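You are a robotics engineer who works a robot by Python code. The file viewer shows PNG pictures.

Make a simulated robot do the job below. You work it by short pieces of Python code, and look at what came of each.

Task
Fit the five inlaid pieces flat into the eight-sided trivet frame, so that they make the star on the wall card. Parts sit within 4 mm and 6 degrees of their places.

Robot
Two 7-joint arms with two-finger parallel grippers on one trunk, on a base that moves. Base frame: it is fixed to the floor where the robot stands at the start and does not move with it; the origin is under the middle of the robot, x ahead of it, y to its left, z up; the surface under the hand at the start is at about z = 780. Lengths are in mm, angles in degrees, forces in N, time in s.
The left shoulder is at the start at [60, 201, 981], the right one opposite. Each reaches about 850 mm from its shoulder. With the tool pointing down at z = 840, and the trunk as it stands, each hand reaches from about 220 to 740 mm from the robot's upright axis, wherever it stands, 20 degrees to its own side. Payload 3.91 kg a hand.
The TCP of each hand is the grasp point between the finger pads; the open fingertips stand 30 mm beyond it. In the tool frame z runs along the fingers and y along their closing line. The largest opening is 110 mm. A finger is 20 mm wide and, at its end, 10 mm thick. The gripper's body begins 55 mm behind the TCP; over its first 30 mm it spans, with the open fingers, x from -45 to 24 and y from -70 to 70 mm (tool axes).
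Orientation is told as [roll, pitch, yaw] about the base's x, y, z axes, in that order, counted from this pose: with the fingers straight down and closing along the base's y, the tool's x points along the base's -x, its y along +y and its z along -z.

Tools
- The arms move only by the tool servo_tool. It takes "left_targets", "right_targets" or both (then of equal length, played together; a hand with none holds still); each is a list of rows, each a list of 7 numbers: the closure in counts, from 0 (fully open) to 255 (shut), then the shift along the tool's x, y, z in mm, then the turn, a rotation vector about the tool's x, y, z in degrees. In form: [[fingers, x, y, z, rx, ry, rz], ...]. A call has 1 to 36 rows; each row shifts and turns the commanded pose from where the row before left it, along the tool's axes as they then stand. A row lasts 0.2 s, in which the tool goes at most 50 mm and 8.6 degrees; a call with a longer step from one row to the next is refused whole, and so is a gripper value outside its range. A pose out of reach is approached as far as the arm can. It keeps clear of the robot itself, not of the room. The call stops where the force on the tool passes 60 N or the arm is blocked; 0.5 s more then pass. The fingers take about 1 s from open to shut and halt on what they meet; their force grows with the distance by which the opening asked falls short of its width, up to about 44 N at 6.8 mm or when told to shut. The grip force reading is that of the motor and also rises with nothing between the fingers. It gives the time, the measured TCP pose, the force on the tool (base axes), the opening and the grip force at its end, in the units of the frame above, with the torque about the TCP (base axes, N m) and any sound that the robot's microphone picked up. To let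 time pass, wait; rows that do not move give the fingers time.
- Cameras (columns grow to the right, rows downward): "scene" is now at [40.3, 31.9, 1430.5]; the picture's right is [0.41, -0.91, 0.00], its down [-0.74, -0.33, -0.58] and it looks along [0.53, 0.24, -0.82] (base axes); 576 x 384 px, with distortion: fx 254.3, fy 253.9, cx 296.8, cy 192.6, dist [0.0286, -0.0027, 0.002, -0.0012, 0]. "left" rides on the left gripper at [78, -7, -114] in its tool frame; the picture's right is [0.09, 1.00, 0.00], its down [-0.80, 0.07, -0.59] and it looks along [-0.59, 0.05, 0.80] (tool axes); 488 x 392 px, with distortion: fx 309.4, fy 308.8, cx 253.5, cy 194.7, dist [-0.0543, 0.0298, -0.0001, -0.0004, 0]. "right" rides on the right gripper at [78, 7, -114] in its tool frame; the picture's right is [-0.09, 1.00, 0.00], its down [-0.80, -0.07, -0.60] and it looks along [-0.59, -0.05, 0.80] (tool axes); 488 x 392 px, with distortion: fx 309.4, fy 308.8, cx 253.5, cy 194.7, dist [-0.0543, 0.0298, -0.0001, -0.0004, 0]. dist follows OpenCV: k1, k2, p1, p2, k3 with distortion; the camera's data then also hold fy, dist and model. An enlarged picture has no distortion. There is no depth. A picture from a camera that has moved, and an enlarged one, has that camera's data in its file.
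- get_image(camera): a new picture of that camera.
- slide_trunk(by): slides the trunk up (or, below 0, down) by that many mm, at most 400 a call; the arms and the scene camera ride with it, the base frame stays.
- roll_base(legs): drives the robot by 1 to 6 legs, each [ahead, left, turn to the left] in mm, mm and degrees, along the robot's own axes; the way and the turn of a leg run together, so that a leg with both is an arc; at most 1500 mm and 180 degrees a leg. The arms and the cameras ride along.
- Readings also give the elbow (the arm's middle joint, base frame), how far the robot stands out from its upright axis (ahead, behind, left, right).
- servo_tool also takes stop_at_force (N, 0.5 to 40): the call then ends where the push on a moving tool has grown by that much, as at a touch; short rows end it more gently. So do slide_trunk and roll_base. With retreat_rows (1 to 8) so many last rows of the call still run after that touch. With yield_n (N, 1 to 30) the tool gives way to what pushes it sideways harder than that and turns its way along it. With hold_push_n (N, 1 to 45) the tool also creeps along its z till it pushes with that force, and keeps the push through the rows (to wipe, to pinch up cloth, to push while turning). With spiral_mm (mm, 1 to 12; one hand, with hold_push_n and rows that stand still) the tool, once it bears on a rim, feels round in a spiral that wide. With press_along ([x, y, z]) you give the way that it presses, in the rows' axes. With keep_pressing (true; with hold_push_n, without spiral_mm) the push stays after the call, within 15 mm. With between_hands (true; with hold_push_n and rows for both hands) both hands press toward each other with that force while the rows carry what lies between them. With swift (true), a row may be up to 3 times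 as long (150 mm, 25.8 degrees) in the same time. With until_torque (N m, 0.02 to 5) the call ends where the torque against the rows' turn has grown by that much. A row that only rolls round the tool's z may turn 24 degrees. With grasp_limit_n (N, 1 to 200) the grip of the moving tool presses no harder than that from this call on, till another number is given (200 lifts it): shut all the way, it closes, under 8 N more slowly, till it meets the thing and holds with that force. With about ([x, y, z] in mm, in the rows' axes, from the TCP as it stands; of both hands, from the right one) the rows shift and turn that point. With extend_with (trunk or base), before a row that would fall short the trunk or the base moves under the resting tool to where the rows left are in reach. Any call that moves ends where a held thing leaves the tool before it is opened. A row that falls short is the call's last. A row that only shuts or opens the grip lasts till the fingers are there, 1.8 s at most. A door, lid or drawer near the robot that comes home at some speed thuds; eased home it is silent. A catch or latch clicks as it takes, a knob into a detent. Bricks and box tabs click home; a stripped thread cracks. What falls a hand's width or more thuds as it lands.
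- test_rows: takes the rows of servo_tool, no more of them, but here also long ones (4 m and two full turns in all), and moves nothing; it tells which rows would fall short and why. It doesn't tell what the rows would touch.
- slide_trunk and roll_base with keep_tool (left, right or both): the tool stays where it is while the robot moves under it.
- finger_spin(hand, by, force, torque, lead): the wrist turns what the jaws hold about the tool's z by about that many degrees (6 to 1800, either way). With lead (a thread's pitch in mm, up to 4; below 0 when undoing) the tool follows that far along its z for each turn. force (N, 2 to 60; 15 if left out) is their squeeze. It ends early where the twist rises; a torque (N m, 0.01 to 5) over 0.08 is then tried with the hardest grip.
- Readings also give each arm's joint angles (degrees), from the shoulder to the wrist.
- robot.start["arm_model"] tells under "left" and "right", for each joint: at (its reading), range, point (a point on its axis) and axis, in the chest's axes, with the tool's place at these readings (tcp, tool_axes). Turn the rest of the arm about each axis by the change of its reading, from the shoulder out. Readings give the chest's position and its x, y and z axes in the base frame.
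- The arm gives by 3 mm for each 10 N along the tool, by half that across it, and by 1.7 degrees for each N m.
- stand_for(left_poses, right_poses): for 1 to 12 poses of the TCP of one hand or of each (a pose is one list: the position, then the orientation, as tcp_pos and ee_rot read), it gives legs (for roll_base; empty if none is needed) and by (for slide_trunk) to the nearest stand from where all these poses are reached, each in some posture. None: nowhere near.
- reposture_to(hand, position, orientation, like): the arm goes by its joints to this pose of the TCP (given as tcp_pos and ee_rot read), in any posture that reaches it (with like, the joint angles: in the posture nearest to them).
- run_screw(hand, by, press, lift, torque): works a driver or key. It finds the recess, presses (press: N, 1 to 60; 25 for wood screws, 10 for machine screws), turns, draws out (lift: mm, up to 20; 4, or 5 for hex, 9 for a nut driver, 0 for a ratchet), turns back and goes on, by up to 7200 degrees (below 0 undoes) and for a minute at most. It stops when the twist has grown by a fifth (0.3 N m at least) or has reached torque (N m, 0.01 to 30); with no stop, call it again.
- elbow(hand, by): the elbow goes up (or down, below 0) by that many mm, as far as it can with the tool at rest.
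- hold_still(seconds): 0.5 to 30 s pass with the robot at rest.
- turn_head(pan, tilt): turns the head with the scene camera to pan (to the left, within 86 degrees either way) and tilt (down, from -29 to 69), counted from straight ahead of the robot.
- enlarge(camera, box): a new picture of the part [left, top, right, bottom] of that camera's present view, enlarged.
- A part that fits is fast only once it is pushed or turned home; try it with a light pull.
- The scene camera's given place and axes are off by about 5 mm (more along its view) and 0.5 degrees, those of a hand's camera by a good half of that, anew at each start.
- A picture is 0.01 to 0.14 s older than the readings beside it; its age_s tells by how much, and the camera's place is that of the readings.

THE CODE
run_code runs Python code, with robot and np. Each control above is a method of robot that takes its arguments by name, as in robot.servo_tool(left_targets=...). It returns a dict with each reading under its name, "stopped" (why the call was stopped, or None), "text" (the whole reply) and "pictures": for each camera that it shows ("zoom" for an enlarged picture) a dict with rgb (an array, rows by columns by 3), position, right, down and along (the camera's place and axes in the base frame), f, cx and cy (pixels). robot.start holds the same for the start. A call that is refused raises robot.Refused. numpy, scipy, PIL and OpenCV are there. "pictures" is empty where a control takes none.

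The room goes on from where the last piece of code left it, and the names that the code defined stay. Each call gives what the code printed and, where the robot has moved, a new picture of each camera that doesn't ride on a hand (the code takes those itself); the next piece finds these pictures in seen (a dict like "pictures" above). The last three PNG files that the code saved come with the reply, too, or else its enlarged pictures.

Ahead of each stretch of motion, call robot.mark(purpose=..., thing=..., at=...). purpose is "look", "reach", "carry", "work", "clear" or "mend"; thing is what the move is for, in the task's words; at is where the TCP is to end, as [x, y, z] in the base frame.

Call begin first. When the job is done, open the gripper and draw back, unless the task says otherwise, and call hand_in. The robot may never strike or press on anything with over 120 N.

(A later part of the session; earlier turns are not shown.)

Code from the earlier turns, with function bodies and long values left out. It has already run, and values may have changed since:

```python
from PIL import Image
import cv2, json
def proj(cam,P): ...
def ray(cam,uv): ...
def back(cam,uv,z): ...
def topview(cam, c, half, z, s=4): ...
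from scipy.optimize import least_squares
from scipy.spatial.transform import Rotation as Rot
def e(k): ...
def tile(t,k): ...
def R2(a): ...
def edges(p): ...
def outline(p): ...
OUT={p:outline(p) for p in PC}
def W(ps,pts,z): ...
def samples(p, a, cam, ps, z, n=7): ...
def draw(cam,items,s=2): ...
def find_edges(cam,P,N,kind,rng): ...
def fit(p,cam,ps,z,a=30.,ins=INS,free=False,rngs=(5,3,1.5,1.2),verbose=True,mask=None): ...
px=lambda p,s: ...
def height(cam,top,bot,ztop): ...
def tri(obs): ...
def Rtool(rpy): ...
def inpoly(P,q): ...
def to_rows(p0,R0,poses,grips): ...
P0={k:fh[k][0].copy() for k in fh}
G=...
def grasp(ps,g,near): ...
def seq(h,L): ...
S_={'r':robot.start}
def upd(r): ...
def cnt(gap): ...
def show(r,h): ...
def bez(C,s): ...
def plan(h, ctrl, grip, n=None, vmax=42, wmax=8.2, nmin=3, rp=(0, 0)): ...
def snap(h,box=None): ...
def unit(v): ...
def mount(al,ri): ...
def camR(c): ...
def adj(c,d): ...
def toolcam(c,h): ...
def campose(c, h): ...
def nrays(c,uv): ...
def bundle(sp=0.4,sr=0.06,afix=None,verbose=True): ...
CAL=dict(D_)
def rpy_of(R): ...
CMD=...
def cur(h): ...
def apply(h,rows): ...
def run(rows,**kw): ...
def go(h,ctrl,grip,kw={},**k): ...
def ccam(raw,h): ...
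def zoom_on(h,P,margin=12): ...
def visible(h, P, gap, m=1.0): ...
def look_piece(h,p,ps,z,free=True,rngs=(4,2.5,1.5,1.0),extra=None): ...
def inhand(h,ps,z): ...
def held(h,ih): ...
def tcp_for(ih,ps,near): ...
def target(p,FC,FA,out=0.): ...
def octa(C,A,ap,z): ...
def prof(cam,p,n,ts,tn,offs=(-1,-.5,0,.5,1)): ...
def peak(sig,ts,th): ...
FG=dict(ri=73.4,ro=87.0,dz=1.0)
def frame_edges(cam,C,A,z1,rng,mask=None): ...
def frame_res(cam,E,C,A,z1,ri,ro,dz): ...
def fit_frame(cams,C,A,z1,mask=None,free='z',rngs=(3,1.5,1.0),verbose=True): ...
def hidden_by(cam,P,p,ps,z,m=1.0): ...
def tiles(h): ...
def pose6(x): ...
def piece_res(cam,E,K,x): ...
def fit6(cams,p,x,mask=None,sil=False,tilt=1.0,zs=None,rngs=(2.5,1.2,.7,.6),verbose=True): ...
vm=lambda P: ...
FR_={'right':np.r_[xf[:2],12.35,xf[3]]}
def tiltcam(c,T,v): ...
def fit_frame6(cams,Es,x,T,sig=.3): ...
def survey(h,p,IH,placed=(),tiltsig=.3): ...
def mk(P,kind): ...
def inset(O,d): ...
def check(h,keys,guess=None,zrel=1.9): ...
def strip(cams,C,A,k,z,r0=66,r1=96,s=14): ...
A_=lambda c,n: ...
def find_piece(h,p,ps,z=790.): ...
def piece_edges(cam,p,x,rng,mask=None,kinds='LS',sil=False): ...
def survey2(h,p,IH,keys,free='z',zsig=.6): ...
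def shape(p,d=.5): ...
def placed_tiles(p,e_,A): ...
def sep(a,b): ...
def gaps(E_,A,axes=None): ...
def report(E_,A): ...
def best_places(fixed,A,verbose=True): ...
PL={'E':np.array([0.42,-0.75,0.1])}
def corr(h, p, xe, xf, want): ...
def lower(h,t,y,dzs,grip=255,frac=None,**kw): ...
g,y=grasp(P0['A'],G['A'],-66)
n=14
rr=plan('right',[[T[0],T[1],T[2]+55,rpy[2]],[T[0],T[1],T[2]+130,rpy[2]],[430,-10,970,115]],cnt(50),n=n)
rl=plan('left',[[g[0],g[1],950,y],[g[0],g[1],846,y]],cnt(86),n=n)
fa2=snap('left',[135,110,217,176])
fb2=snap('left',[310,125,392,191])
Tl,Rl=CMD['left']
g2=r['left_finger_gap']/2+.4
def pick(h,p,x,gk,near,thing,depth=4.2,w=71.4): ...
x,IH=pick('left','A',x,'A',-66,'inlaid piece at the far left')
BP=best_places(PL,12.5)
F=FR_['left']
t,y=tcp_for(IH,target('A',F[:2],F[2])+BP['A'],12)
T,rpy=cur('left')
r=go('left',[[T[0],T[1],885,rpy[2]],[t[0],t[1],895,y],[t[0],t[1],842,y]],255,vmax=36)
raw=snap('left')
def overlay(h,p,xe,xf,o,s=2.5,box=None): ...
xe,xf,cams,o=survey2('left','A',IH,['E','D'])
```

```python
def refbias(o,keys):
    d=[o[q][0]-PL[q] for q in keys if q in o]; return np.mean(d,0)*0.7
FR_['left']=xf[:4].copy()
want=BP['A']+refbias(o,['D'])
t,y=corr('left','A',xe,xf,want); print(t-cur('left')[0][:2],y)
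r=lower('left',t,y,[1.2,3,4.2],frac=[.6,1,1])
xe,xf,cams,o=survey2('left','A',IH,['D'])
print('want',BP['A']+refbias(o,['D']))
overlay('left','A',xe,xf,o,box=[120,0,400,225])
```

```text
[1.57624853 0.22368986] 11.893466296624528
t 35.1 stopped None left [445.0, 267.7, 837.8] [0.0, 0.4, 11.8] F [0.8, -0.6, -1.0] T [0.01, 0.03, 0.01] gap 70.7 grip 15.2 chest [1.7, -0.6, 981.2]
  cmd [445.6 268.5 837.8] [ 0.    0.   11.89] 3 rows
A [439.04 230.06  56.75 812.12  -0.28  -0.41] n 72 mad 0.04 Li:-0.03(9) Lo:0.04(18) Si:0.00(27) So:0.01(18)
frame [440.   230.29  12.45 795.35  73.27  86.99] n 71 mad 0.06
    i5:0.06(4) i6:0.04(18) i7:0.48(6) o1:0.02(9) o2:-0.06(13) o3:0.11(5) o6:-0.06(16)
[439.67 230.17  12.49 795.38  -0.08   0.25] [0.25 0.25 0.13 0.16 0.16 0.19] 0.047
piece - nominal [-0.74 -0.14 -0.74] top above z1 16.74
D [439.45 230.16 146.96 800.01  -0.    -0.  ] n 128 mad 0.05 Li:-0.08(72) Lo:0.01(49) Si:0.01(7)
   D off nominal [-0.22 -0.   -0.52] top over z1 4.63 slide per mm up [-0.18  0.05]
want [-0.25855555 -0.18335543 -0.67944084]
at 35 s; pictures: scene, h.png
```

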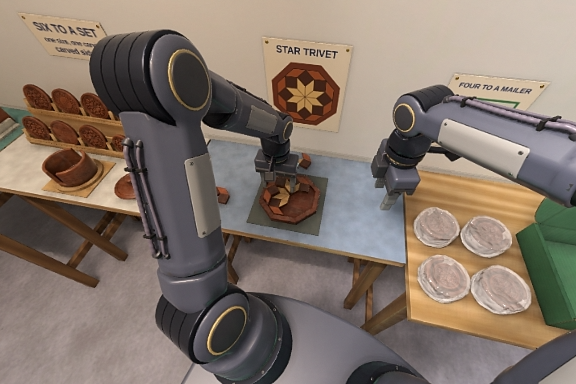

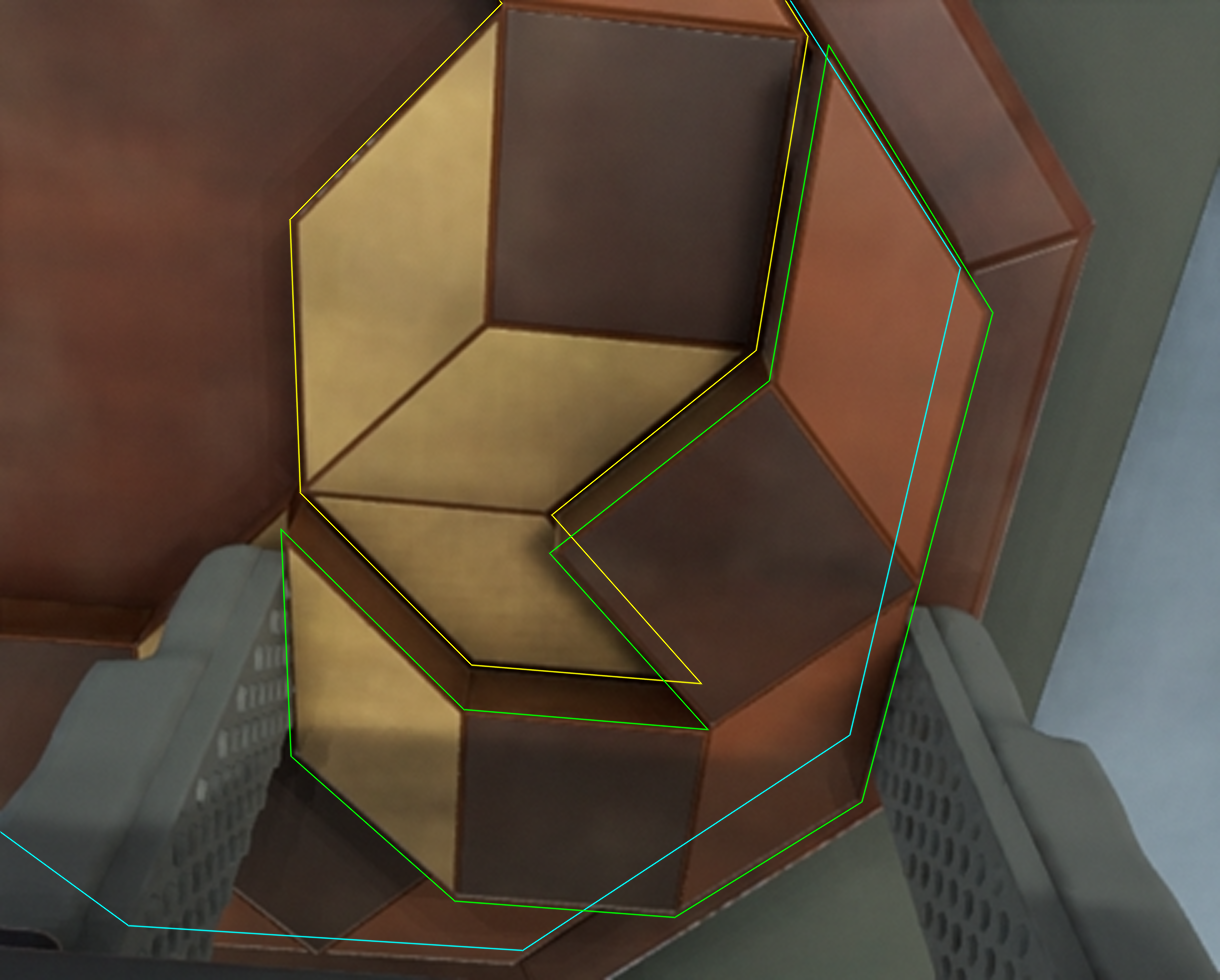

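```python
FR_['left']=xf[:4].copy()
t,y=corr('left','A',xe,xf,BP['A']+refbias(o,['D'])); print(t-cur('left')[0][:2],y)
r=lower('left',t,y,[.6,2,3.4,4.6,5.5],stop_at_force=3)
xe,xf,cams,o=survey2('left','A',IH,['D'])
print('want',BP['A']+refbias(o,['D']),'over neighbours',xe[3]-o['D'][1][3])
c=snap('left',[120,0,400,225]); Image.fromarray(cv2.resize(c['rgb'],None,fx=2.5,fy=2.5,interpolation=cv2.INTER_CUBIC)).save('h.png')
```

```text
[ 0.43676891 -0.03351163] 11.952719380160037
t 36.4 stopped None left [444.1, 267.4, 834.1] [0.0, 0.4, 11.8] F [-0.8, -0.9, -0.4] T [-0.02, -0.02, -0.02] gap 70.7 grip 15.2 chest [1.7, -0.6, 981.2]
  cmd [446.1 268.5 832.3] [ 0.    0.   11.95] 5 rows
A [439.53 230.01  56.81 806.61  -0.27  -0.45] n 72 mad 0.035 Li:-0.02(9) Lo:0.04(18) Si:0.00(27) So:0.01(18)
frame [440.45 230.05  12.53 794.16  73.27  86.99] n 66 mad 0.07
    i5:0.08(4) i6:0.01(18) i7:0.42(6) o1:0.03(8) o2:-0.07(12) o3:0.12(5) o6:-0.06(13)
[440.11 229.91  12.57 794.21  -0.1    0.27] [0.24 0.24 0.13 0.16 0.15 0.19] 0.038
piece - nominal [-0.7   0.06 -0.76] top above z1 12.4
D [439.88 229.9  147.02 798.78  -0.    -0.  ] n 132 mad 0.048 Li:-0.07(74) Lo:0.02(50) Si:0.01(8)
   D off nominal [-0.24 -0.   -0.55] top over z1 4.57 slide per mm up [-0.19  0.06]
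want [-0.27319007 -0.18162369 -0.69702463] over neighbours 7.8304573477020085
at 36 s; pictures: scene, h.png
```

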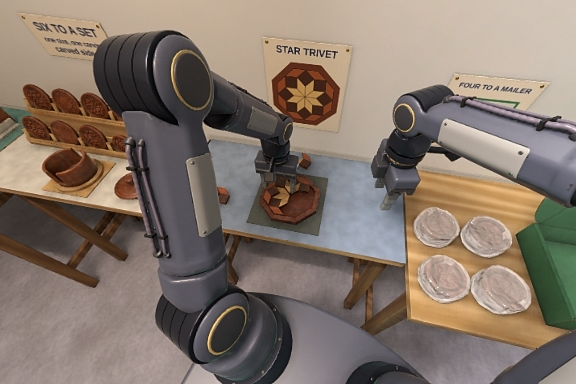

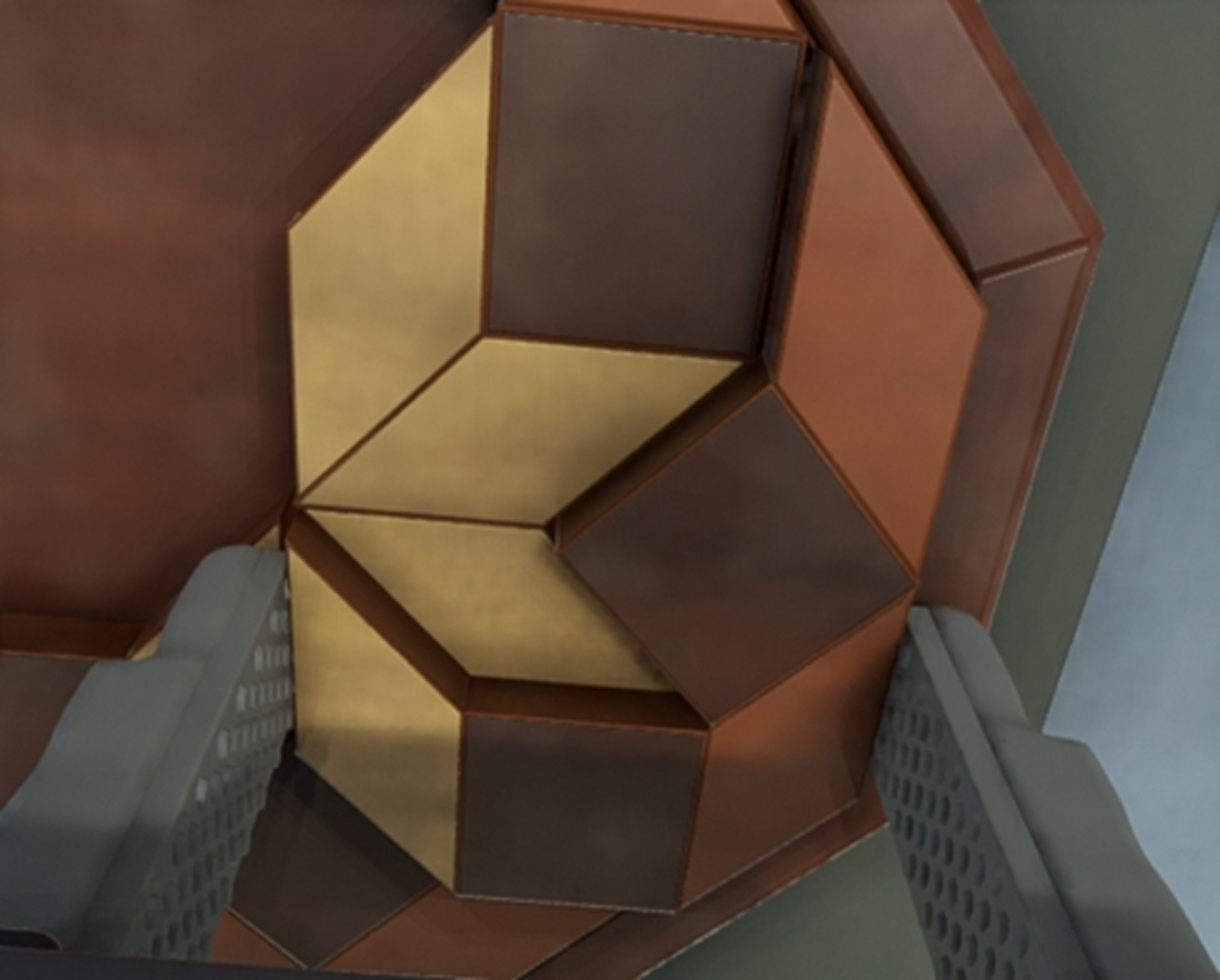

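```python
FR_['left']=xf[:4].copy()
t,y=corr('left','A',xe,xf,BP['A']+refbias(o,['D'])); print(t-cur('left')[0][:2],y)
r=lower('left',t,y,[.7,1.4],stop_at_force=3)
xe,xf,cams,o=survey2('left','A',IH,['D']); FR_['left']=xf[:4].copy()
e_=xe[:3]-target('A',xf[:2],xf[2]); e_[2]=(e_[2]+180)%360-180
print('want',BP['A']+refbias(o,['D']),'over neighbours',xe[3]-o['D'][1][3]); report({**PL,'A':e_-refbias(o,['D'])},12.5)
if r['stopped'] is None and xe[3]-o['D'][1][3]<7.6:
    robot.mark(purpose='clear',thing='third inlaid piece in the trivet frame',at=list(cur('left')[0]))
    r=run({'left':[[cnt(80),0,0,0,0,0,0],[cnt(80),0,0,0,0,0,0]]})
    PL['A']=e_.copy()
    _,xf,cams,o=survey2('left',None,None,['D','A','E'],zsig=2)
c=snap('left',[100,0,400,240]); Image.fromarray(cv2.resize(c['rgb'],None,fx=2.5,fy=2.5,interpolation=cv2.INTER_CUBIC)).save('h.png')
```

```text
[ 0.38807112 -0.23866024] 12.014986894449407
t 37.2 stopped None left [445.4, 267.3, 833.4] [-0.1, 0.4, 11.8] F [-2.2, -0.1, 2.0] T [-0.08, 0.0, -0.07] gap 70.7 grip 15.7 chest [1.6, -0.6, 981.2]
  cmd [446.5 268.2 830.9] [ 0.    0.   12.01] 2 rows
A [439.96 229.78  56.86 805.19  -0.32  -0.4 ] n 72 mad 0.034 Li:-0.02(9) Lo:0.04(18) Si:-0.00(27) So:0.00(18)
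frame [440.73 230.61  12.6  794.47  73.27  86.99] n 64 mad 0.08
    i5:0.09(4) i6:-0.00(17) i7:0.47(6) o1:0.05(7) o2:-0.08(12) o3:0.13(5) o6:-0.06(13)
[440.36 230.43  12.66 794.54  -0.13   0.31] [0.24 0.24 0.13 0.16 0.16 0.2 ] 0.042
piece - nominal [-0.53 -0.71 -0.8 ] top above z1 10.65
D [440.18 230.39 147.17 798.96  -0.    -0.  ] n 114 mad 0.054 Li:-0.08(74) Lo:-0.00(31) Si:0.02(9)
   D off nominal [-0.17 -0.04 -0.49] top over z1 4.42 slide per mm up [-0.19  0.05]
want [-0.22932001 -0.2065974  -0.65722216] over neighbours 6.227662242975953
  gaps {'AD': 0.3, 'AE': 0.83, 'AF': 1.11, 'DE': 1.56, 'DF': 0.81, 'EF': 0.29}
t 38.1 stopped None left [445.1, 267.5, 833.3] [-0.1, 0.1, 12.2] F [-1.6, 1.3, 2.8] T [-0.08, -0.03, -0.02] gap 79.5 grip 0.1 chest [1.6, -0.6, 981.2]
  cmd [446.5 268.2 830.9] [ 0.    0.   12.01] 2 rows
frame [439.92 230.47  12.19 794.56  73.27  86.99] n 66 mad 0.06
    i5:0.11(4) i6:0.03(18) i7:0.19(5) o1:0.02(10) o2:-0.03(11) o3:0.02(5) o6:-0.09(13)
[439.97 230.23  12.23 794.7   -0.16  -0.08] [0.22 0.23 0.13 0.15 0.15 0.18] 0.041
D [439.84 230.18 146.92 799.31  -0.    -0.  ] n 143 mad 0.045 Li:-0.07(74) Lo:0.01(62) Si:0.00(7)
   D off nominal [-0.13 -0.06 -0.31] top over z1 4.61 slide per mm up [-0.19  0.05]
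A [439.77 229.56 417.01 799.31  -0.    -0.  ] n 102 mad 0.019 Li:-0.04(9) Lo:0.03(34) Si:-0.01(38) So:-0.00(21)
   A off nominal [-0.19 -0.67 -0.22] top over z1 4.61 slide per mm up [-0.51 -0.16]
E [440.67 229.42 327.16 799.07   0.     0.  ] n 43 mad 0.033 Li:-0.01(2) Lo:-0.02(14) Si:0.03(13) So:-0.02(14)
   E off nominal [ 0.7  -0.82 -0.07] top over z1 4.37 slide per mm up [-0.73  0.15]
at 38 s; pictures: scene, h.png
```

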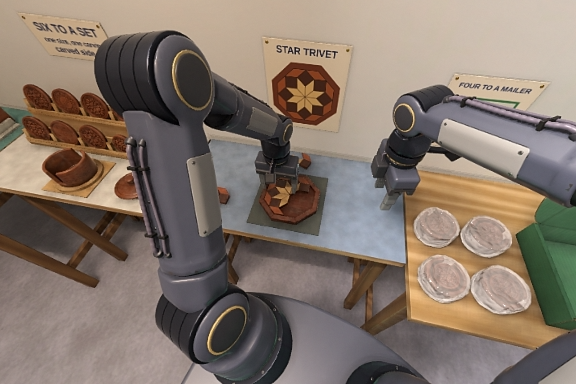

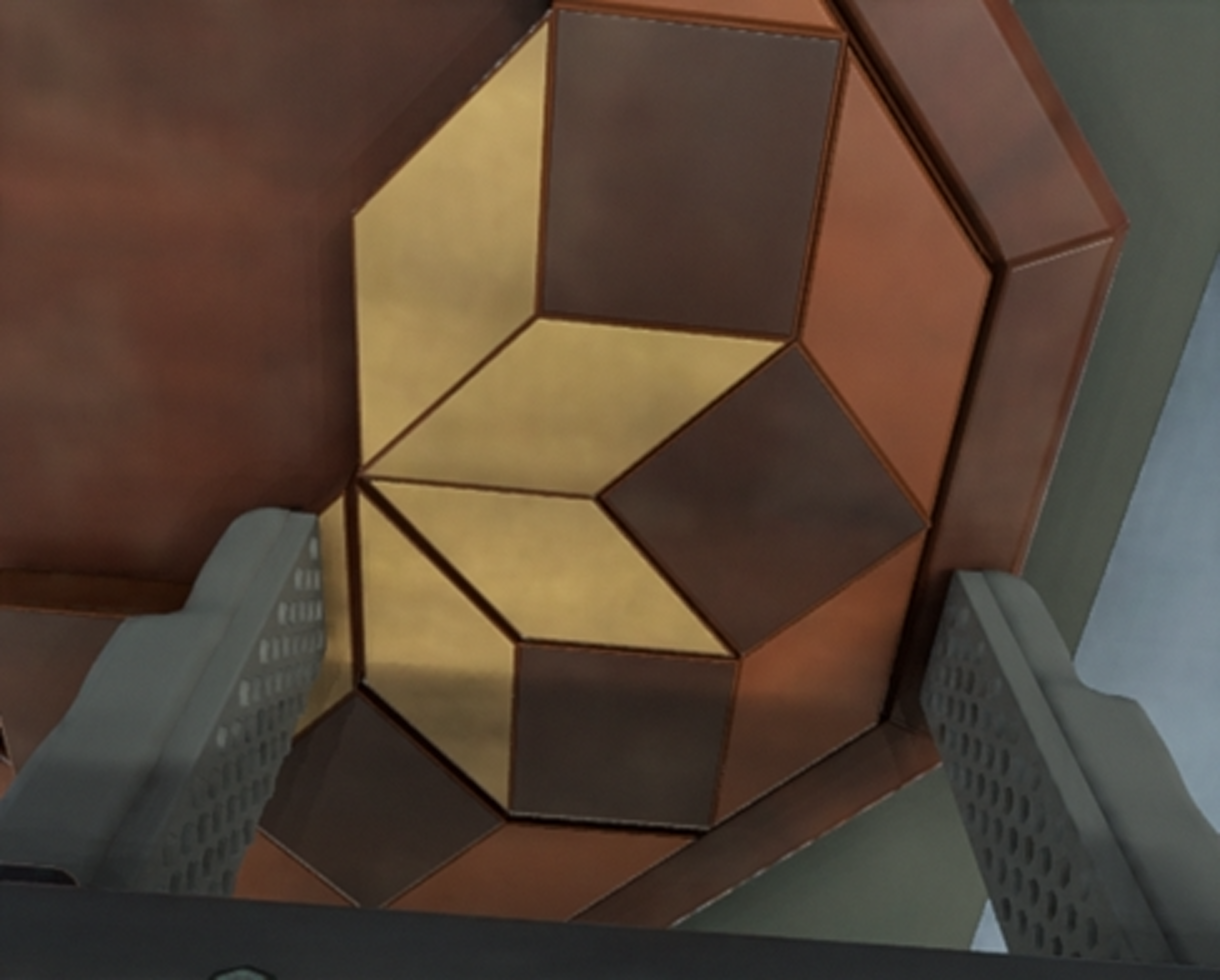

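```python
for q in o: v=o[q][0].copy(); v[2]=(v[2]+180)%360-180; PL[q]=v
print(PL); ZREL=4.5
T,rpy=cur('left'); g,y=grasp(P0['B'],G['B'],55); print(g,y)
robot.mark(purpose='reach',thing='inlaid piece at the near left',at=[g[0],g[1],816])
r=go('left',[[T[0],T[1],T[2]+40,rpy[2]],[T[0],T[1],T[2]+60,rpy[2]],[g[0],g[1],905,y],[g[0],g[1],844,y]],lambda u:cnt(80) if u<.3 else cnt(86),vmax=36)
raw=snap('left'); print(campose(raw,'left')[0],rpy_of(campose(raw,'left')[1]))
x,c,raw,f=find_piece('left','B',P0['B'])
Image.fromarray(draw(ccam(snap('left'),'left'),[(W(x[:3],OUT['B']*30,x[3]),(0,255,0))],2)).save('h.png')
sE=robot.enlarge(camera='scene',box=[244,166,340,230])['pictures']['zoom']
Image.fromarray(cv2.resize(sE['rgb'],None,fx=2.2,fy=2.2,interpolation=cv2.INTER_CUBIC)).save('h2.png')
```

```text
{'E': array([ 0.70181582, -0.81747259, -0.07007168]), 'D': array([-0.1309013 , -0.05706762, -0.30523541]), 'A': array([-0.19202678, -0.6724586 , -0.22136475])}
[348.2267282  433.04984408] 55.739713650318436
t 40.5 stopped None left [346.0, 431.9, 844.5] [-0.1, 0.3, 55.7] F [0.9, 0.6, 0.1] T [0.02, 0.03, 0.01] gap 85.8 grip 0.1 chest [1.5, -0.3, 981.2]
  cmd [348.2 433.  844. ] [ 0.    0.   55.74] 10 rows
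[345.71481479 431.28657993 844.6267493 ] [-0.15233349  0.26167492 55.71186078]
B pose [311.36 441.76 -34.28] a 30.0 z(a=30) 790.0 n 63 mad 0.08 in 1.0 [np.float64(-0.04), np.float64(0.06), np.float64(-0.01)]
B [311.73 442.26 -34.2  788.87   0.13   0.39] n 131 mad 0.037 Li:-0.05(9) Lo:-0.00(27) Si:0.05(27) So:-0.02(23) sil:-0.03(45)
at 40 s; pictures: scene, h.png, h2.png
```

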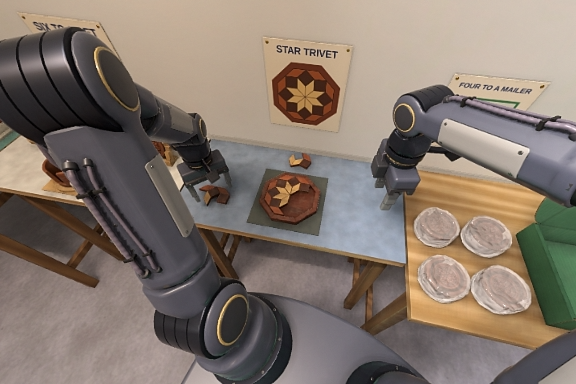

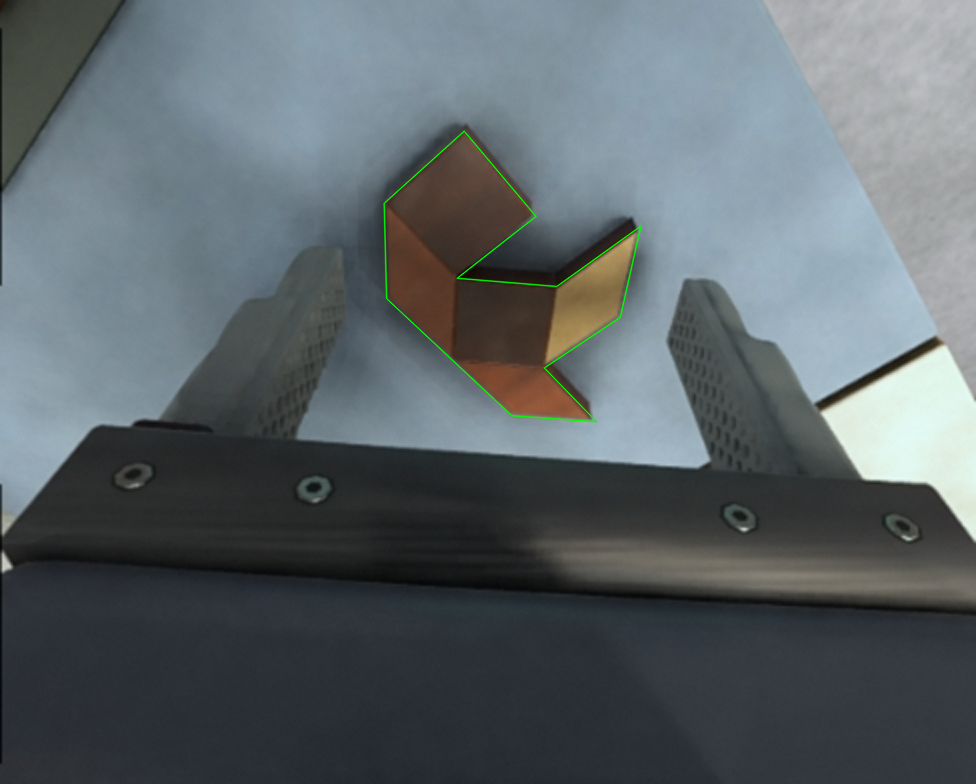

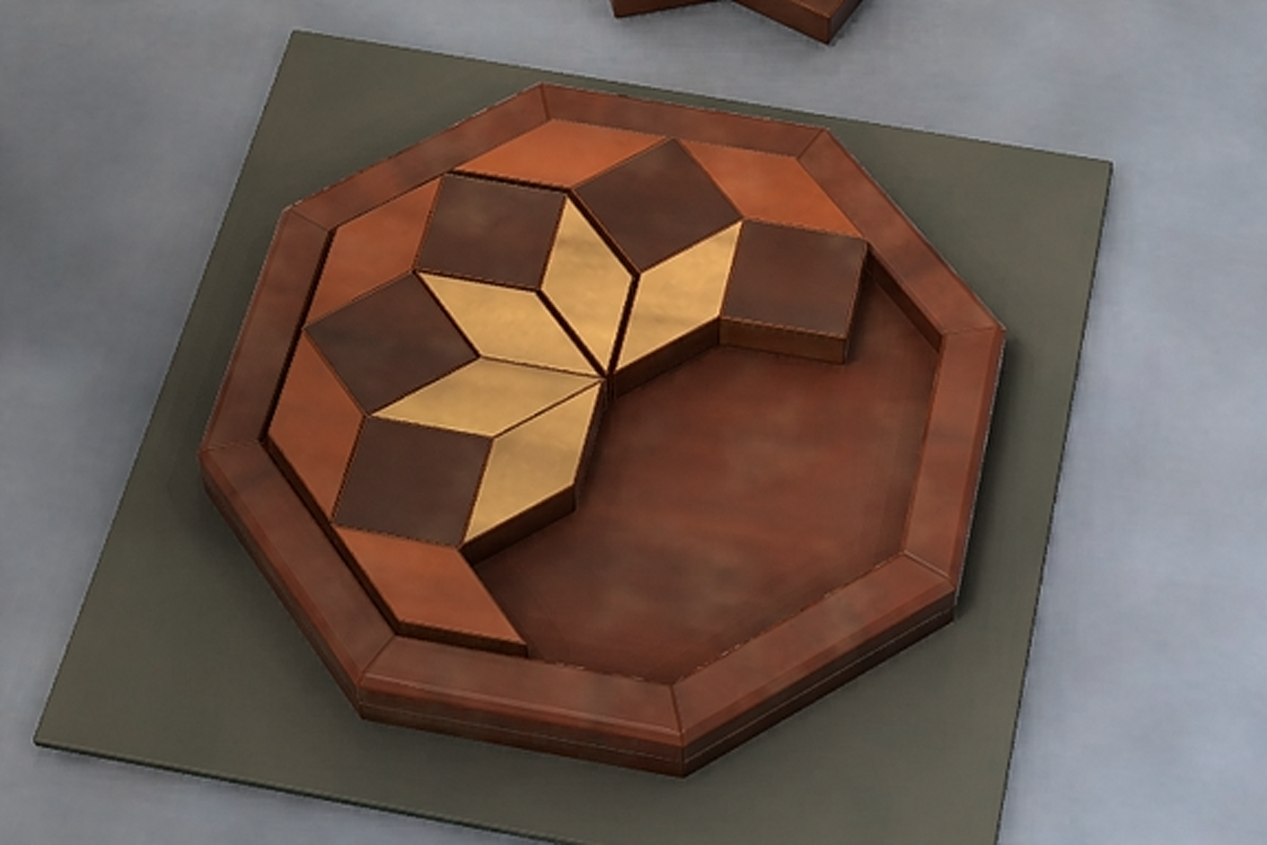

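```python
x,IH=pick('left','B',x,'B',55,'inlaid piece at the near left',depth=4.0)
if IH is not None and 69<S_['r']['left_finger_gap']<72:
    BP=best_places(PL,12.4); F=FR_['left']=np.array([439.8,229.8,12.4,795.])
    t,y=tcp_for(IH,target('B',F[:2],F[2])+BP['B'],-33); print(t,y)
    T,rpy=cur('left')
    robot.mark(purpose='carry',thing='fourth inlaid piece into the trivet frame',at=[t[0],t[1],833])
    r=go('left',[[T[0],T[1],890,rpy[2]],[t[0],t[1],895,y],[t[0],t[1],841.5,y]],255,vmax=36)
    xe,xf,cams,o=survey2('left','B',IH,['E','D','A'])
    overlay('left','B',xe,xf,o)
```

```text
t 41.5 stopped None left [348.6, 434.3, 814.6] [0.0, 0.3, 55.7] F [0.4, 0.1, 0.4] T [-0.03, 0.04, -0.02] gap 82.5 grip 0.1 chest [1.5, -0.2, 981.2]
  cmd [350.1 434.3 814.9] [ 0.   0.  55.8] 4 rows
B pose [311.47 441.28 -34.01] a 30.0 z(a=30) 788.9 n 53 mad 0.08 in 1.0 [np.float64(-0.02), np.float64(-0.0), np.float64(0.11)]
B [311.38 441.14 -34.11 789.02   0.16   0.32] n 122 mad 0.032 Li:-0.02(9) Lo:0.01(27) Si:0.04(27) So:-0.01(27) sil:-0.04(32)
off [-1.07 -0.32] 0.09 depth 4.15
t 42.7 stopped None left [348.3, 434.0, 814.9] [0.2, 0.0, 55.7] F [-0.3, -0.3, 0.0] T [-0.02, -0.01, -0.02] gap 70.8 grip 15.2 chest [1.5, -0.3, 981.2]
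  cmd [350.1 434.3 814.9] [ 0.   0.  55.8] 1 rows
B pose [311.35 441.74 -34.04] a 30.0 z(a=30) 789.0 n 39 mad 0.03 in 1.0 [np.float64(-0.02), np.float64(-0.0), np.float64(0.08)]
B [311.19 441.31 -34.07 789.63  -0.28   0.41] n 104 mad 0.034 Li:-0.01(9) Lo:0.02(18) Si:0.02(27) So:-0.01(27) sil:-0.04(23)
in hand (array([-16.08888054,  36.12566722, -89.87149517]), np.float64(25.238983014132373))
{'E': [0.7, -0.82, -0.07], 'D': [-0.13, -0.06, -0.31], 'A': [-0.19, -0.67, -0.22], 'B': [0.23, -0.11, -0.85], 'C': [-0.08, -0.25, -0.6]}
  gaps {'AB': 1.25, 'AC': 0.64, 'AD': 0.23, 'AE': 1.25, 'AF': 1.29, 'BC': 0.67, 'BD': 0.84, 'BE': 0.51, 'BF': 0.52, 'CD': 0.65, 'CE': 2.17, 'CF': 0.73, 'DE': 1.86, 'DF': 0.94, 'EF': -0.0}
[433.44982256 190.69333945] -33.577721513765596
t 46.6 stopped None left [432.1, 188.5, 842.2] [-0.1, -0.1, -33.7] F [-0.9, -0.6, -0.4] T [0.02, 0.02, 0.02] gap 70.8 grip 15.7 chest [1.7, -0.7, 981.2]
  cmd [433.4 190.7 841.5] [  0.     0.   -33.58] 17 rows
B [ 439.93  229.71 -123.45  816.46   -0.34    0.52] n 81 mad 0.031 Li:-0.02(9) Lo:0.16(18) Si:-0.01(27) So:-0.01(27)
frame [439.34 230.3   12.43 796.47  73.27  86.99] n 41 mad 0.08
    i4:-0.08(5) i5:0.13(7) o1:0.01(10) o4:0.25(3) o5:-0.05(16)
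[439.44 230.01  12.42 796.23  -0.24  -0.11] [0.28 0.69 0.24 0.61 0.42 0.33] 0.066
piece - nominal [ 0.53 -0.4  -0.88] top above z1 20.23
E [439.9  230.92 326.63 800.68   0.     0.  ] n 32 mad 0.068 Lo:0.01(8) Si:-0.01(15) So:-0.03(9)
   E off nominal [ 0.46  0.91 -0.8 ] top over z1 4.45 slide per mm up [-0.74  0.02]
D [438.93 230.19 147.29 800.56  -0.    -0.  ] n 131 mad 0.047 Li:-0.06(62) Lo:-0.02(69)
   D off nominal [-0.51  0.18 -0.13] top over z1 4.34 slide per mm up [-0.23 -0.07]
A [438.86 229.53 417.42 800.64  -0.    -0.  ] n 100 mad 0.021 Li:-0.01(12) Lo:0.01(36) Si:-0.01(31) So:0.01(21)
   A off nominal [-0.58 -0.48 -0.  ] top over z1 4.41 slide per mm up [-0.52 -0.27]
at 47 s; pictures: scene, h.png
```

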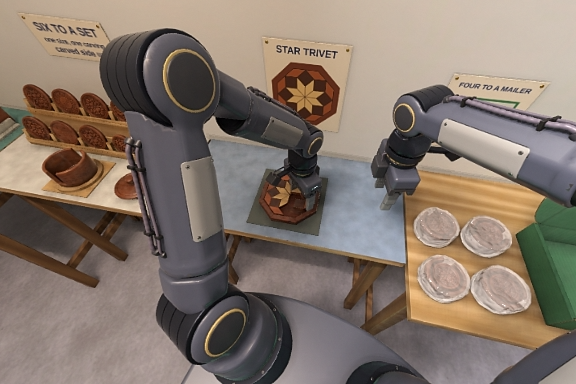

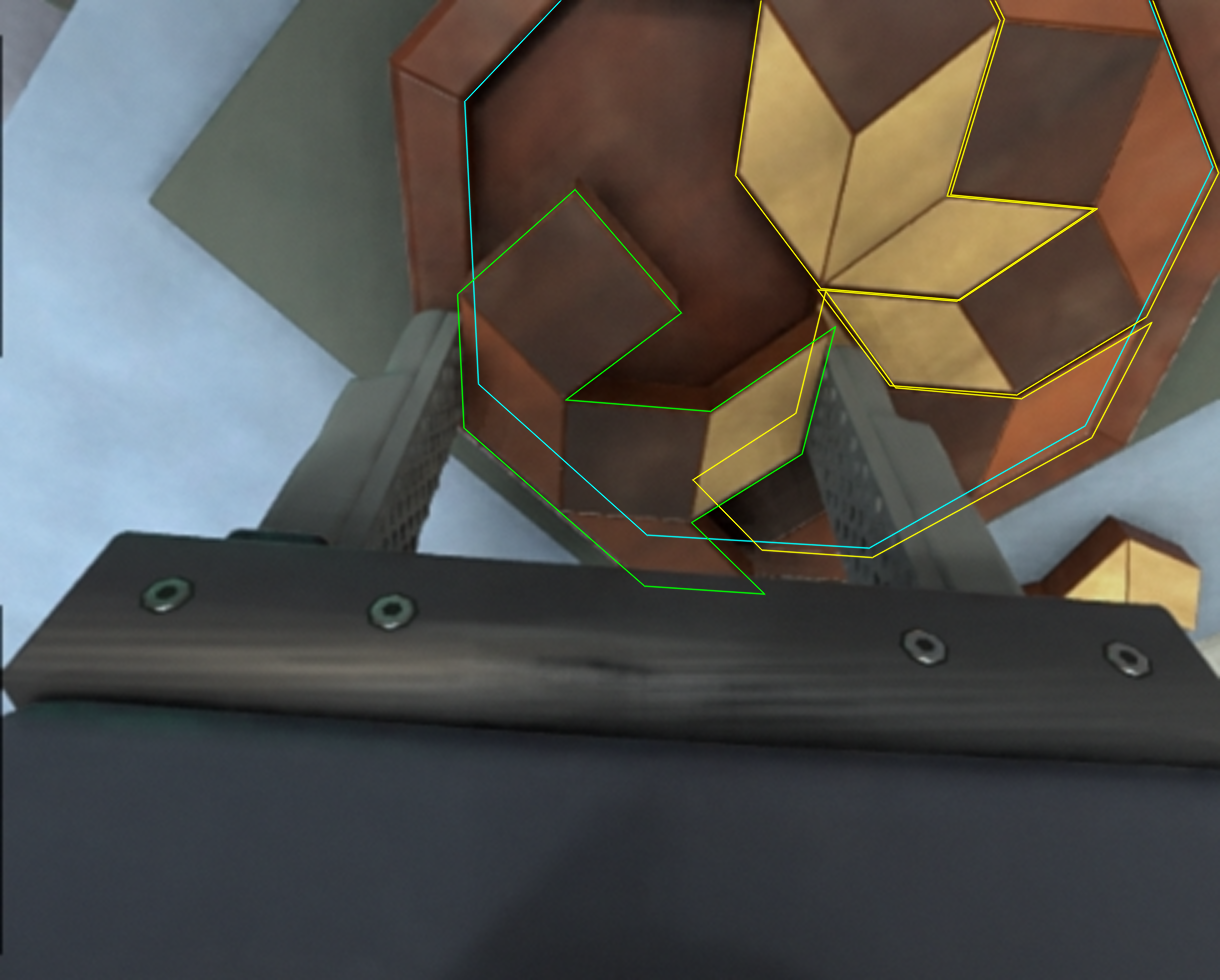

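```python
wrap=lambda a:(a+180)%360-180
def rel(x,p,F): v=np.array(x[:3])-target(p,F[:2],F[2]); v[2]=wrap(v[2]); return v
# relative poses of the placed pieces from the scene picture taken after the hand had left
c=adj(sE,CAL['scene']); Fs=np.array([438.8,229.6,12.3]); xs_={}
for q in 'EDA': xs_[q]=fit6([c],q,np.r_[target(q,Fs[:2],Fs[2])+PL[q],800.3,0,0],tilt=.01,zs=.02,rngs=(2.1,1.2,.8,.7))[0]
dA=np.mean([rel(xs_[q],q,Fs)-PL[q] for q in 'DA'],0)
for q in 'EDA': print(q,(rel(xs_[q],q,Fs)-dA).round(2),'kept',PL[q].round(2))
def assembly(h,p,IH,keys,F=None):
    gap=S_['r'][h+'_finger_gap']; T=CMD[h][0]; F=np.array(FR_[h] if F is None else F,float)
    cams0=[ccam(t,h) for t in tiles(h)]; xe=None
    if p:
        ps,z=held(h,IH); cp=ccam(zoom_on(h,W(ps,OUT[p]*30,z),4),h)
        xe,_=fit6([cp],p,np.r_[ps,z,0,0],lambda P:visible(h,P,gap,.5),zs=.3,tilt=.5)
    def vis(P,m=.5):
        ok=visible(h,P,gap,m)
        return ok&~hidden_by(cams0[0],P,p,xe[:3],xe[3],m+.5) if p else ok
    v=np.r_[F[:4],0,0]
    px6=lambda v,q:np.r_[target(q,v[:2],v[2])+PL[q],v[3]+ZREL,0,0]
    for rng in (2.2,1.2,.8,.6):
        cams=[tiltcam(c,T,v[4:]) for c in cams0]
        def mk(P,kind):
            m=vis(P,1.)
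            for q in keys: m&=~hidden_by(cams[0],P,q,px6(v,q)[:3],v[3]+ZREL,1.5)
            return m
        Es=[frame_edges(c,v[:2],v[2],v[3],rng+.4,mk) for c in cams]
        EP={q:[piece_edges(c,q,px6(v,q),rng,vis,'L' if rng>2 else 'LS') for c in cams] for q in keys}
        def parts(v):
            cs=[tiltcam(c,T,v[4:]) for c in cams0]; z0=[np.zeros(0)]
            d={'F':np.concatenate(z0+[frame_res(c,E,v[:2],v[2],v[3],FG['ri'],FG['ro'],FG['dz']) for c,E in zip(cs,Es) if len(E)])}
            for q in keys: d[q]=np.concatenate(z0+[piece_res(c,E,K,px6(v,q)) for c,(E,K) in zip(cs,EP[q]) if len(E)])
            return d
        v=least_squares(lambda v:np.concatenate(list(parts(v).values())+[v[4:]/.3*.25]),v,loss='cauchy',f_scale=.2 if rng<1 else .4).x
    print('assembly',v.round(2),{k:(len(r),round(float(np.median(abs(r))),2)) for k,r in parts(v).items() if len(r)})
    cams=[tiltcam(c,T,v[4:]) for c in cams0]; out={}
    for q in keys:
        if len(parts(v)[q])>25:
            x,_=fit6(cams,q,px6(v,q),vis,tilt=.01,zs=.05,rngs=(.8,.6),verbose=False); out[q]=(rel(x,q,v),x); print('   ',q,out[q][0].round(2),'kept',PL[q].round(2))
    if p:
        Q=Rot.from_rotvec([v[4],v[5],0],degrees=True).as_matrix()
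        c3=W(xe[:3],[[36,15]],xe[3]-7)[0]; d=T+Q@(c3-T)-c3; xe=xe+[d[0],d[1],0,d[2],0,0]
        print('held',p,rel(xe,p,v).round(2),'over neighbours',round(xe[3]-v[3]-ZREL,2))
    FR_[h]=v[:4].copy()
    return xe,v,cams,out
xe,xf,cams,o=assembly('left','B',IH,['E','D','A'],xf)
ims=[draw(c,[(W(target('E',xf[:2],xf[2])+PL['E'],OUT['E']*30,xf[3]+ZREL),(255,255,0))],1.1) for c in cams]
Image.fromarray(np.vstack([np.hstack(ims[:3]),np.hstack(ims[3:])])).save('h.png')
```

```text
E [439.55 228.23 327.37 800.3    0.    -0.  ] n 83 mad 0.126 Li:-0.15(18) Lo:0.18(18) Si:0.32(27) So:-0.02(20)
D [438.5  228.94 147.28 800.3   -0.     0.  ] n 117 mad 0.09 Li:-0.08(54) Lo:0.09(54) Si:0.37(9)
A [438.39 228.24 417.32 800.3   -0.    -0.  ] n 78 mad 0.082 Li:0.02(9) Lo:0.08(27) Si:0.06(27) So:0.40(15)
E [ 0.95 -0.73 -0.19] kept [ 0.7  -0.82 -0.07]
D [-0.1  -0.01 -0.28] kept [-0.13 -0.06 -0.31]
A [-0.22 -0.72 -0.24] kept [-0.19 -0.67 -0.22]
B [ 439.96  229.7  -123.47  816.41   -0.3     0.43] n 81 mad 0.029 Li:-0.03(9) Lo:0.17(18) Si:-0.00(27) So:-0.00(27)
assembly [439.01 230.16  12.59 795.97  -0.34  -0.06] {'F': (42, 0.04), 'E': (26, 0.05), 'D': (131, 0.05), 'A': (100, 0.03)}
    E [ 0.67 -0.75 -0.11] kept [ 0.7  -0.82 -0.07]
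    D [-0.11 -0.03 -0.29] kept [-0.13 -0.06 -0.31]
    A [-0.16 -0.7  -0.17] kept [-0.19 -0.67 -0.22]
held B [ 0.98 -0.64 -1.06] over neighbours 15.93
at 47 s; pictures: h.png
```

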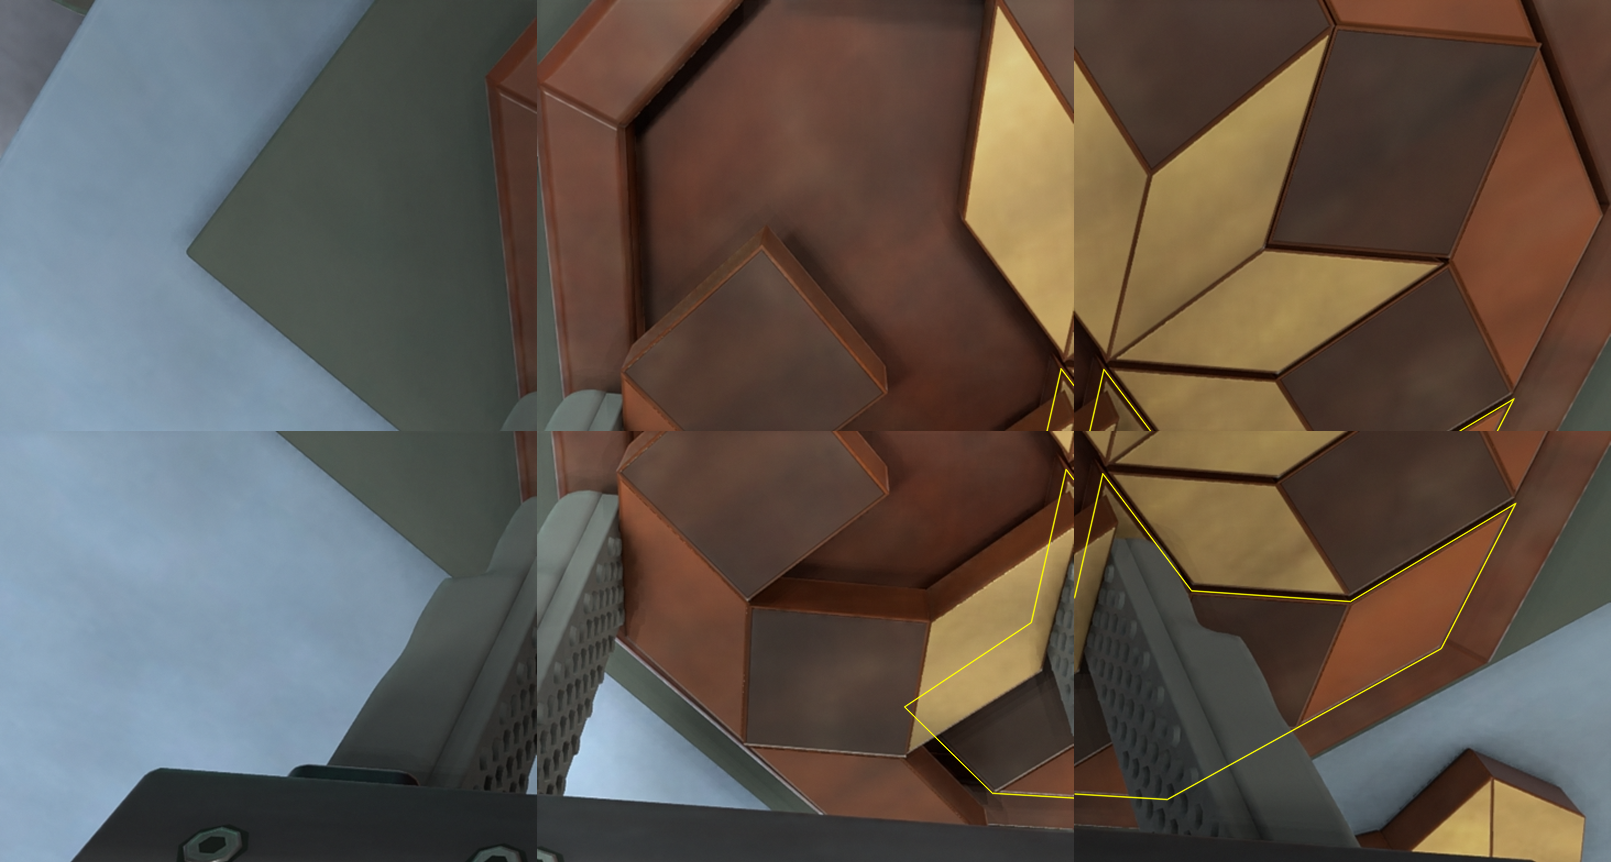

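```python
PL['E']=np.array([0.75,-0.77,-0.1]); BP=best_places(PL,12.4)
IH=(IH[0],25.15)
t,y=corr('left','B',xe,xf,BP['B']); print(t-cur('left')[0][:2],y)
r=lower('left',t,y,[1.2,2.8,4.0],frac=[.6,1,1])
xe,xf,cams,o=assembly('left','B',IH,['E','D','A'])
report({**PL,'B':rel(xe,'B',xf)},12.4)
c=snap('left',[140,10,420,235]); Image.fromarray(cv2.resize(c['rgb'],None,fx=2.2,fy=2.2,interpolation=cv2.INTER_CUBIC)).save('h.png')
```

```text
{'E': [0.75, -0.77, -0.1], 'D': [-0.13, -0.06, -0.31], 'A': [-0.19, -0.67, -0.22], 'B': [0.25, -0.1, -0.84], 'C': [-0.08, -0.25, -0.59]}
  gaps {'AB': 1.24, 'AC': 0.64, 'AD': 0.23, 'AE': 1.23, 'AF': 1.29, 'BC': 0.68, 'BD': 0.86, 'BE': 0.52, 'BF': 0.53, 'CD': 0.65, 'CE': 2.18, 'CF': 0.74, 'DE': 1.89, 'DF': 0.94, 'EF': -0.02}
[-0.58475129  0.51904615] -33.353487576013656
t 47.5 stopped None left [432.2, 189.7, 837.8] [-0.1, 0.0, -33.2] F [-0.9, 0.8, -0.6] T [0.02, -0.01, 0.01] gap 70.8 grip 14.5 chest [1.7, -0.7, 981.2]
  cmd [432.9 191.2 837.5] [  0.     0.   -33.35] 3 rows
B [ 439.21  230.26 -123.25  812.45   -0.32    0.42] n 81 mad 0.028 Li:-0.03(9) Lo:0.17(18) Si:0.00(27) So:-0.01(27)
assembly [439.48 230.22  12.33 795.67  -0.44  -0.02] {'F': (47, 0.07), 'E': (20, 0.03), 'D': (140, 0.06), 'A': (97, 0.03)}
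    D [-0.11 -0.02 -0.29] kept [-0.13 -0.06 -0.31]
    A [-0.16 -0.72 -0.15] kept [-0.19 -0.67 -0.22]
held B [-0.26 -0.21 -0.58] over neighbours 12.28
  gaps {'AB': 1.36, 'AD': 0.23, 'AE': 1.23, 'AF': 1.29, 'BD': 0.7, 'BE': 0.43, 'BF': 0.53, 'DE': 1.89, 'DF': 0.94, 'EF': -0.02}
at 48 s; pictures: scene, h.png
```

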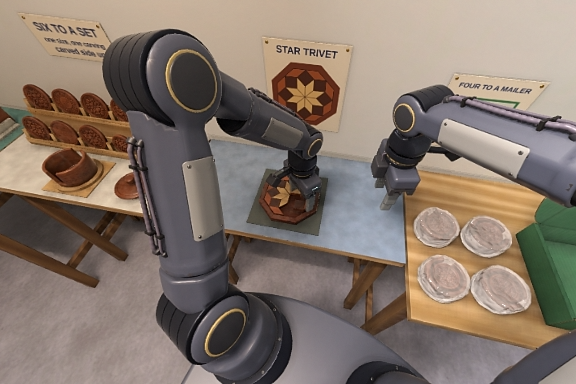

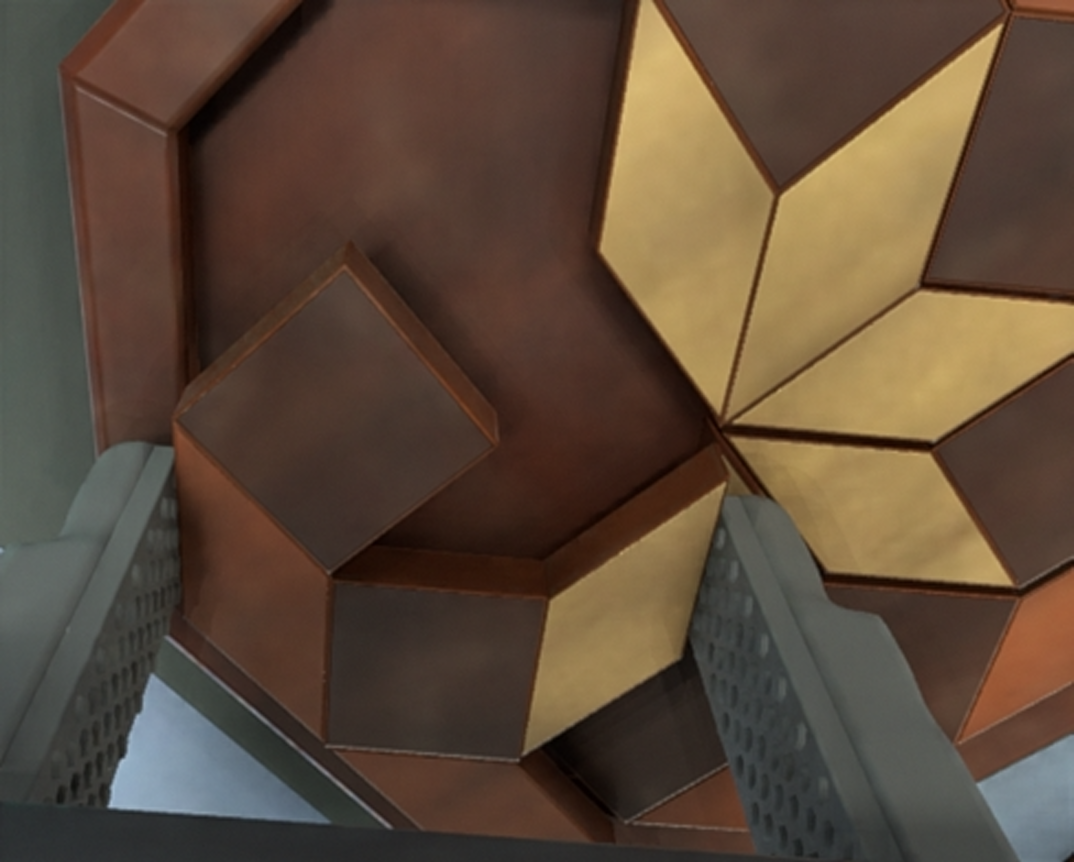

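```python
t,y=corr('left','B',xe,xf,BP['B']); print(t-cur('left')[0][:2],y)
r=lower('left',t,y,[.8,2.2,3.6,4.7],stop_at_force=3)
xe,xf,cams,o=assembly('left','B',IH,['E','D','A'])
report({**PL,'B':rel(xe,'B',xf)},12.4); _=best_places({**PL,'B':rel(xe,'B',xf)},12.4)
c=snap('left',[140,10,420,235]); Image.fromarray(cv2.resize(c['rgb'],None,fx=2.2,fy=2.2,interpolation=cv2.INTER_CUBIC)).save('h.png')
```

```text
[0.33245634 0.13950694] -33.608296002132064
t 48.8 stopped None left [432.0, 189.9, 835.1] [-0.1, 0.1, -33.4] F [-0.3, 0.5, 0.2] T [0.0, 0.03, 0.0] gap 70.8 grip 14.6 chest [1.7, -0.7, 981.2]
  cmd [433.2 191.4 832.8] [  0.     0.   -33.61] 4 rows
B [ 439.72  230.36 -123.5   807.74   -0.3     0.43] n 81 mad 0.03 Li:-0.02(9) Lo:0.15(18) Si:-0.00(27) So:-0.01(27)
assembly [439.6  229.98  12.27 795.48  -0.42   0.06] {'F': (34, 0.07), 'E': (17, 0.09), 'D': (144, 0.05), 'A': (92, 0.03)}
    D [-0.12 -0.03 -0.3 ] kept [-0.13 -0.06 -0.31]
    A [-0.17 -0.72 -0.15] kept [-0.19 -0.67 -0.22]
held B [ 0.08  0.15 -0.78] over neighbours 7.76
  gaps {'AB': 0.97, 'AD': 0.23, 'AE': 1.23, 'AF': 1.29, 'BD': 0.75, 'BE': 0.23, 'BF': 0.8, 'DE': 1.89, 'DF': 0.94, 'EF': -0.02}
{'E': [0.75, -0.77, -0.1], 'D': [-0.13, -0.06, -0.31], 'A': [-0.19, -0.67, -0.22], 'B': [0.08, 0.15, -0.78], 'C': [-0.11, -0.23, -0.69]}
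  gaps {'AB': 0.97, 'AC': 0.67, 'AD': 0.23, 'AE': 1.23, 'AF': 1.29, 'BC': 0.58, 'BD': 0.75, 'BE': 0.23, 'BF': 0.8, 'CD': 0.54, 'CE': 2.21, 'CF': 0.67, 'DE': 1.89, 'DF': 0.94, 'EF': -0.02}
at 49 s; pictures: scene, h.png
```

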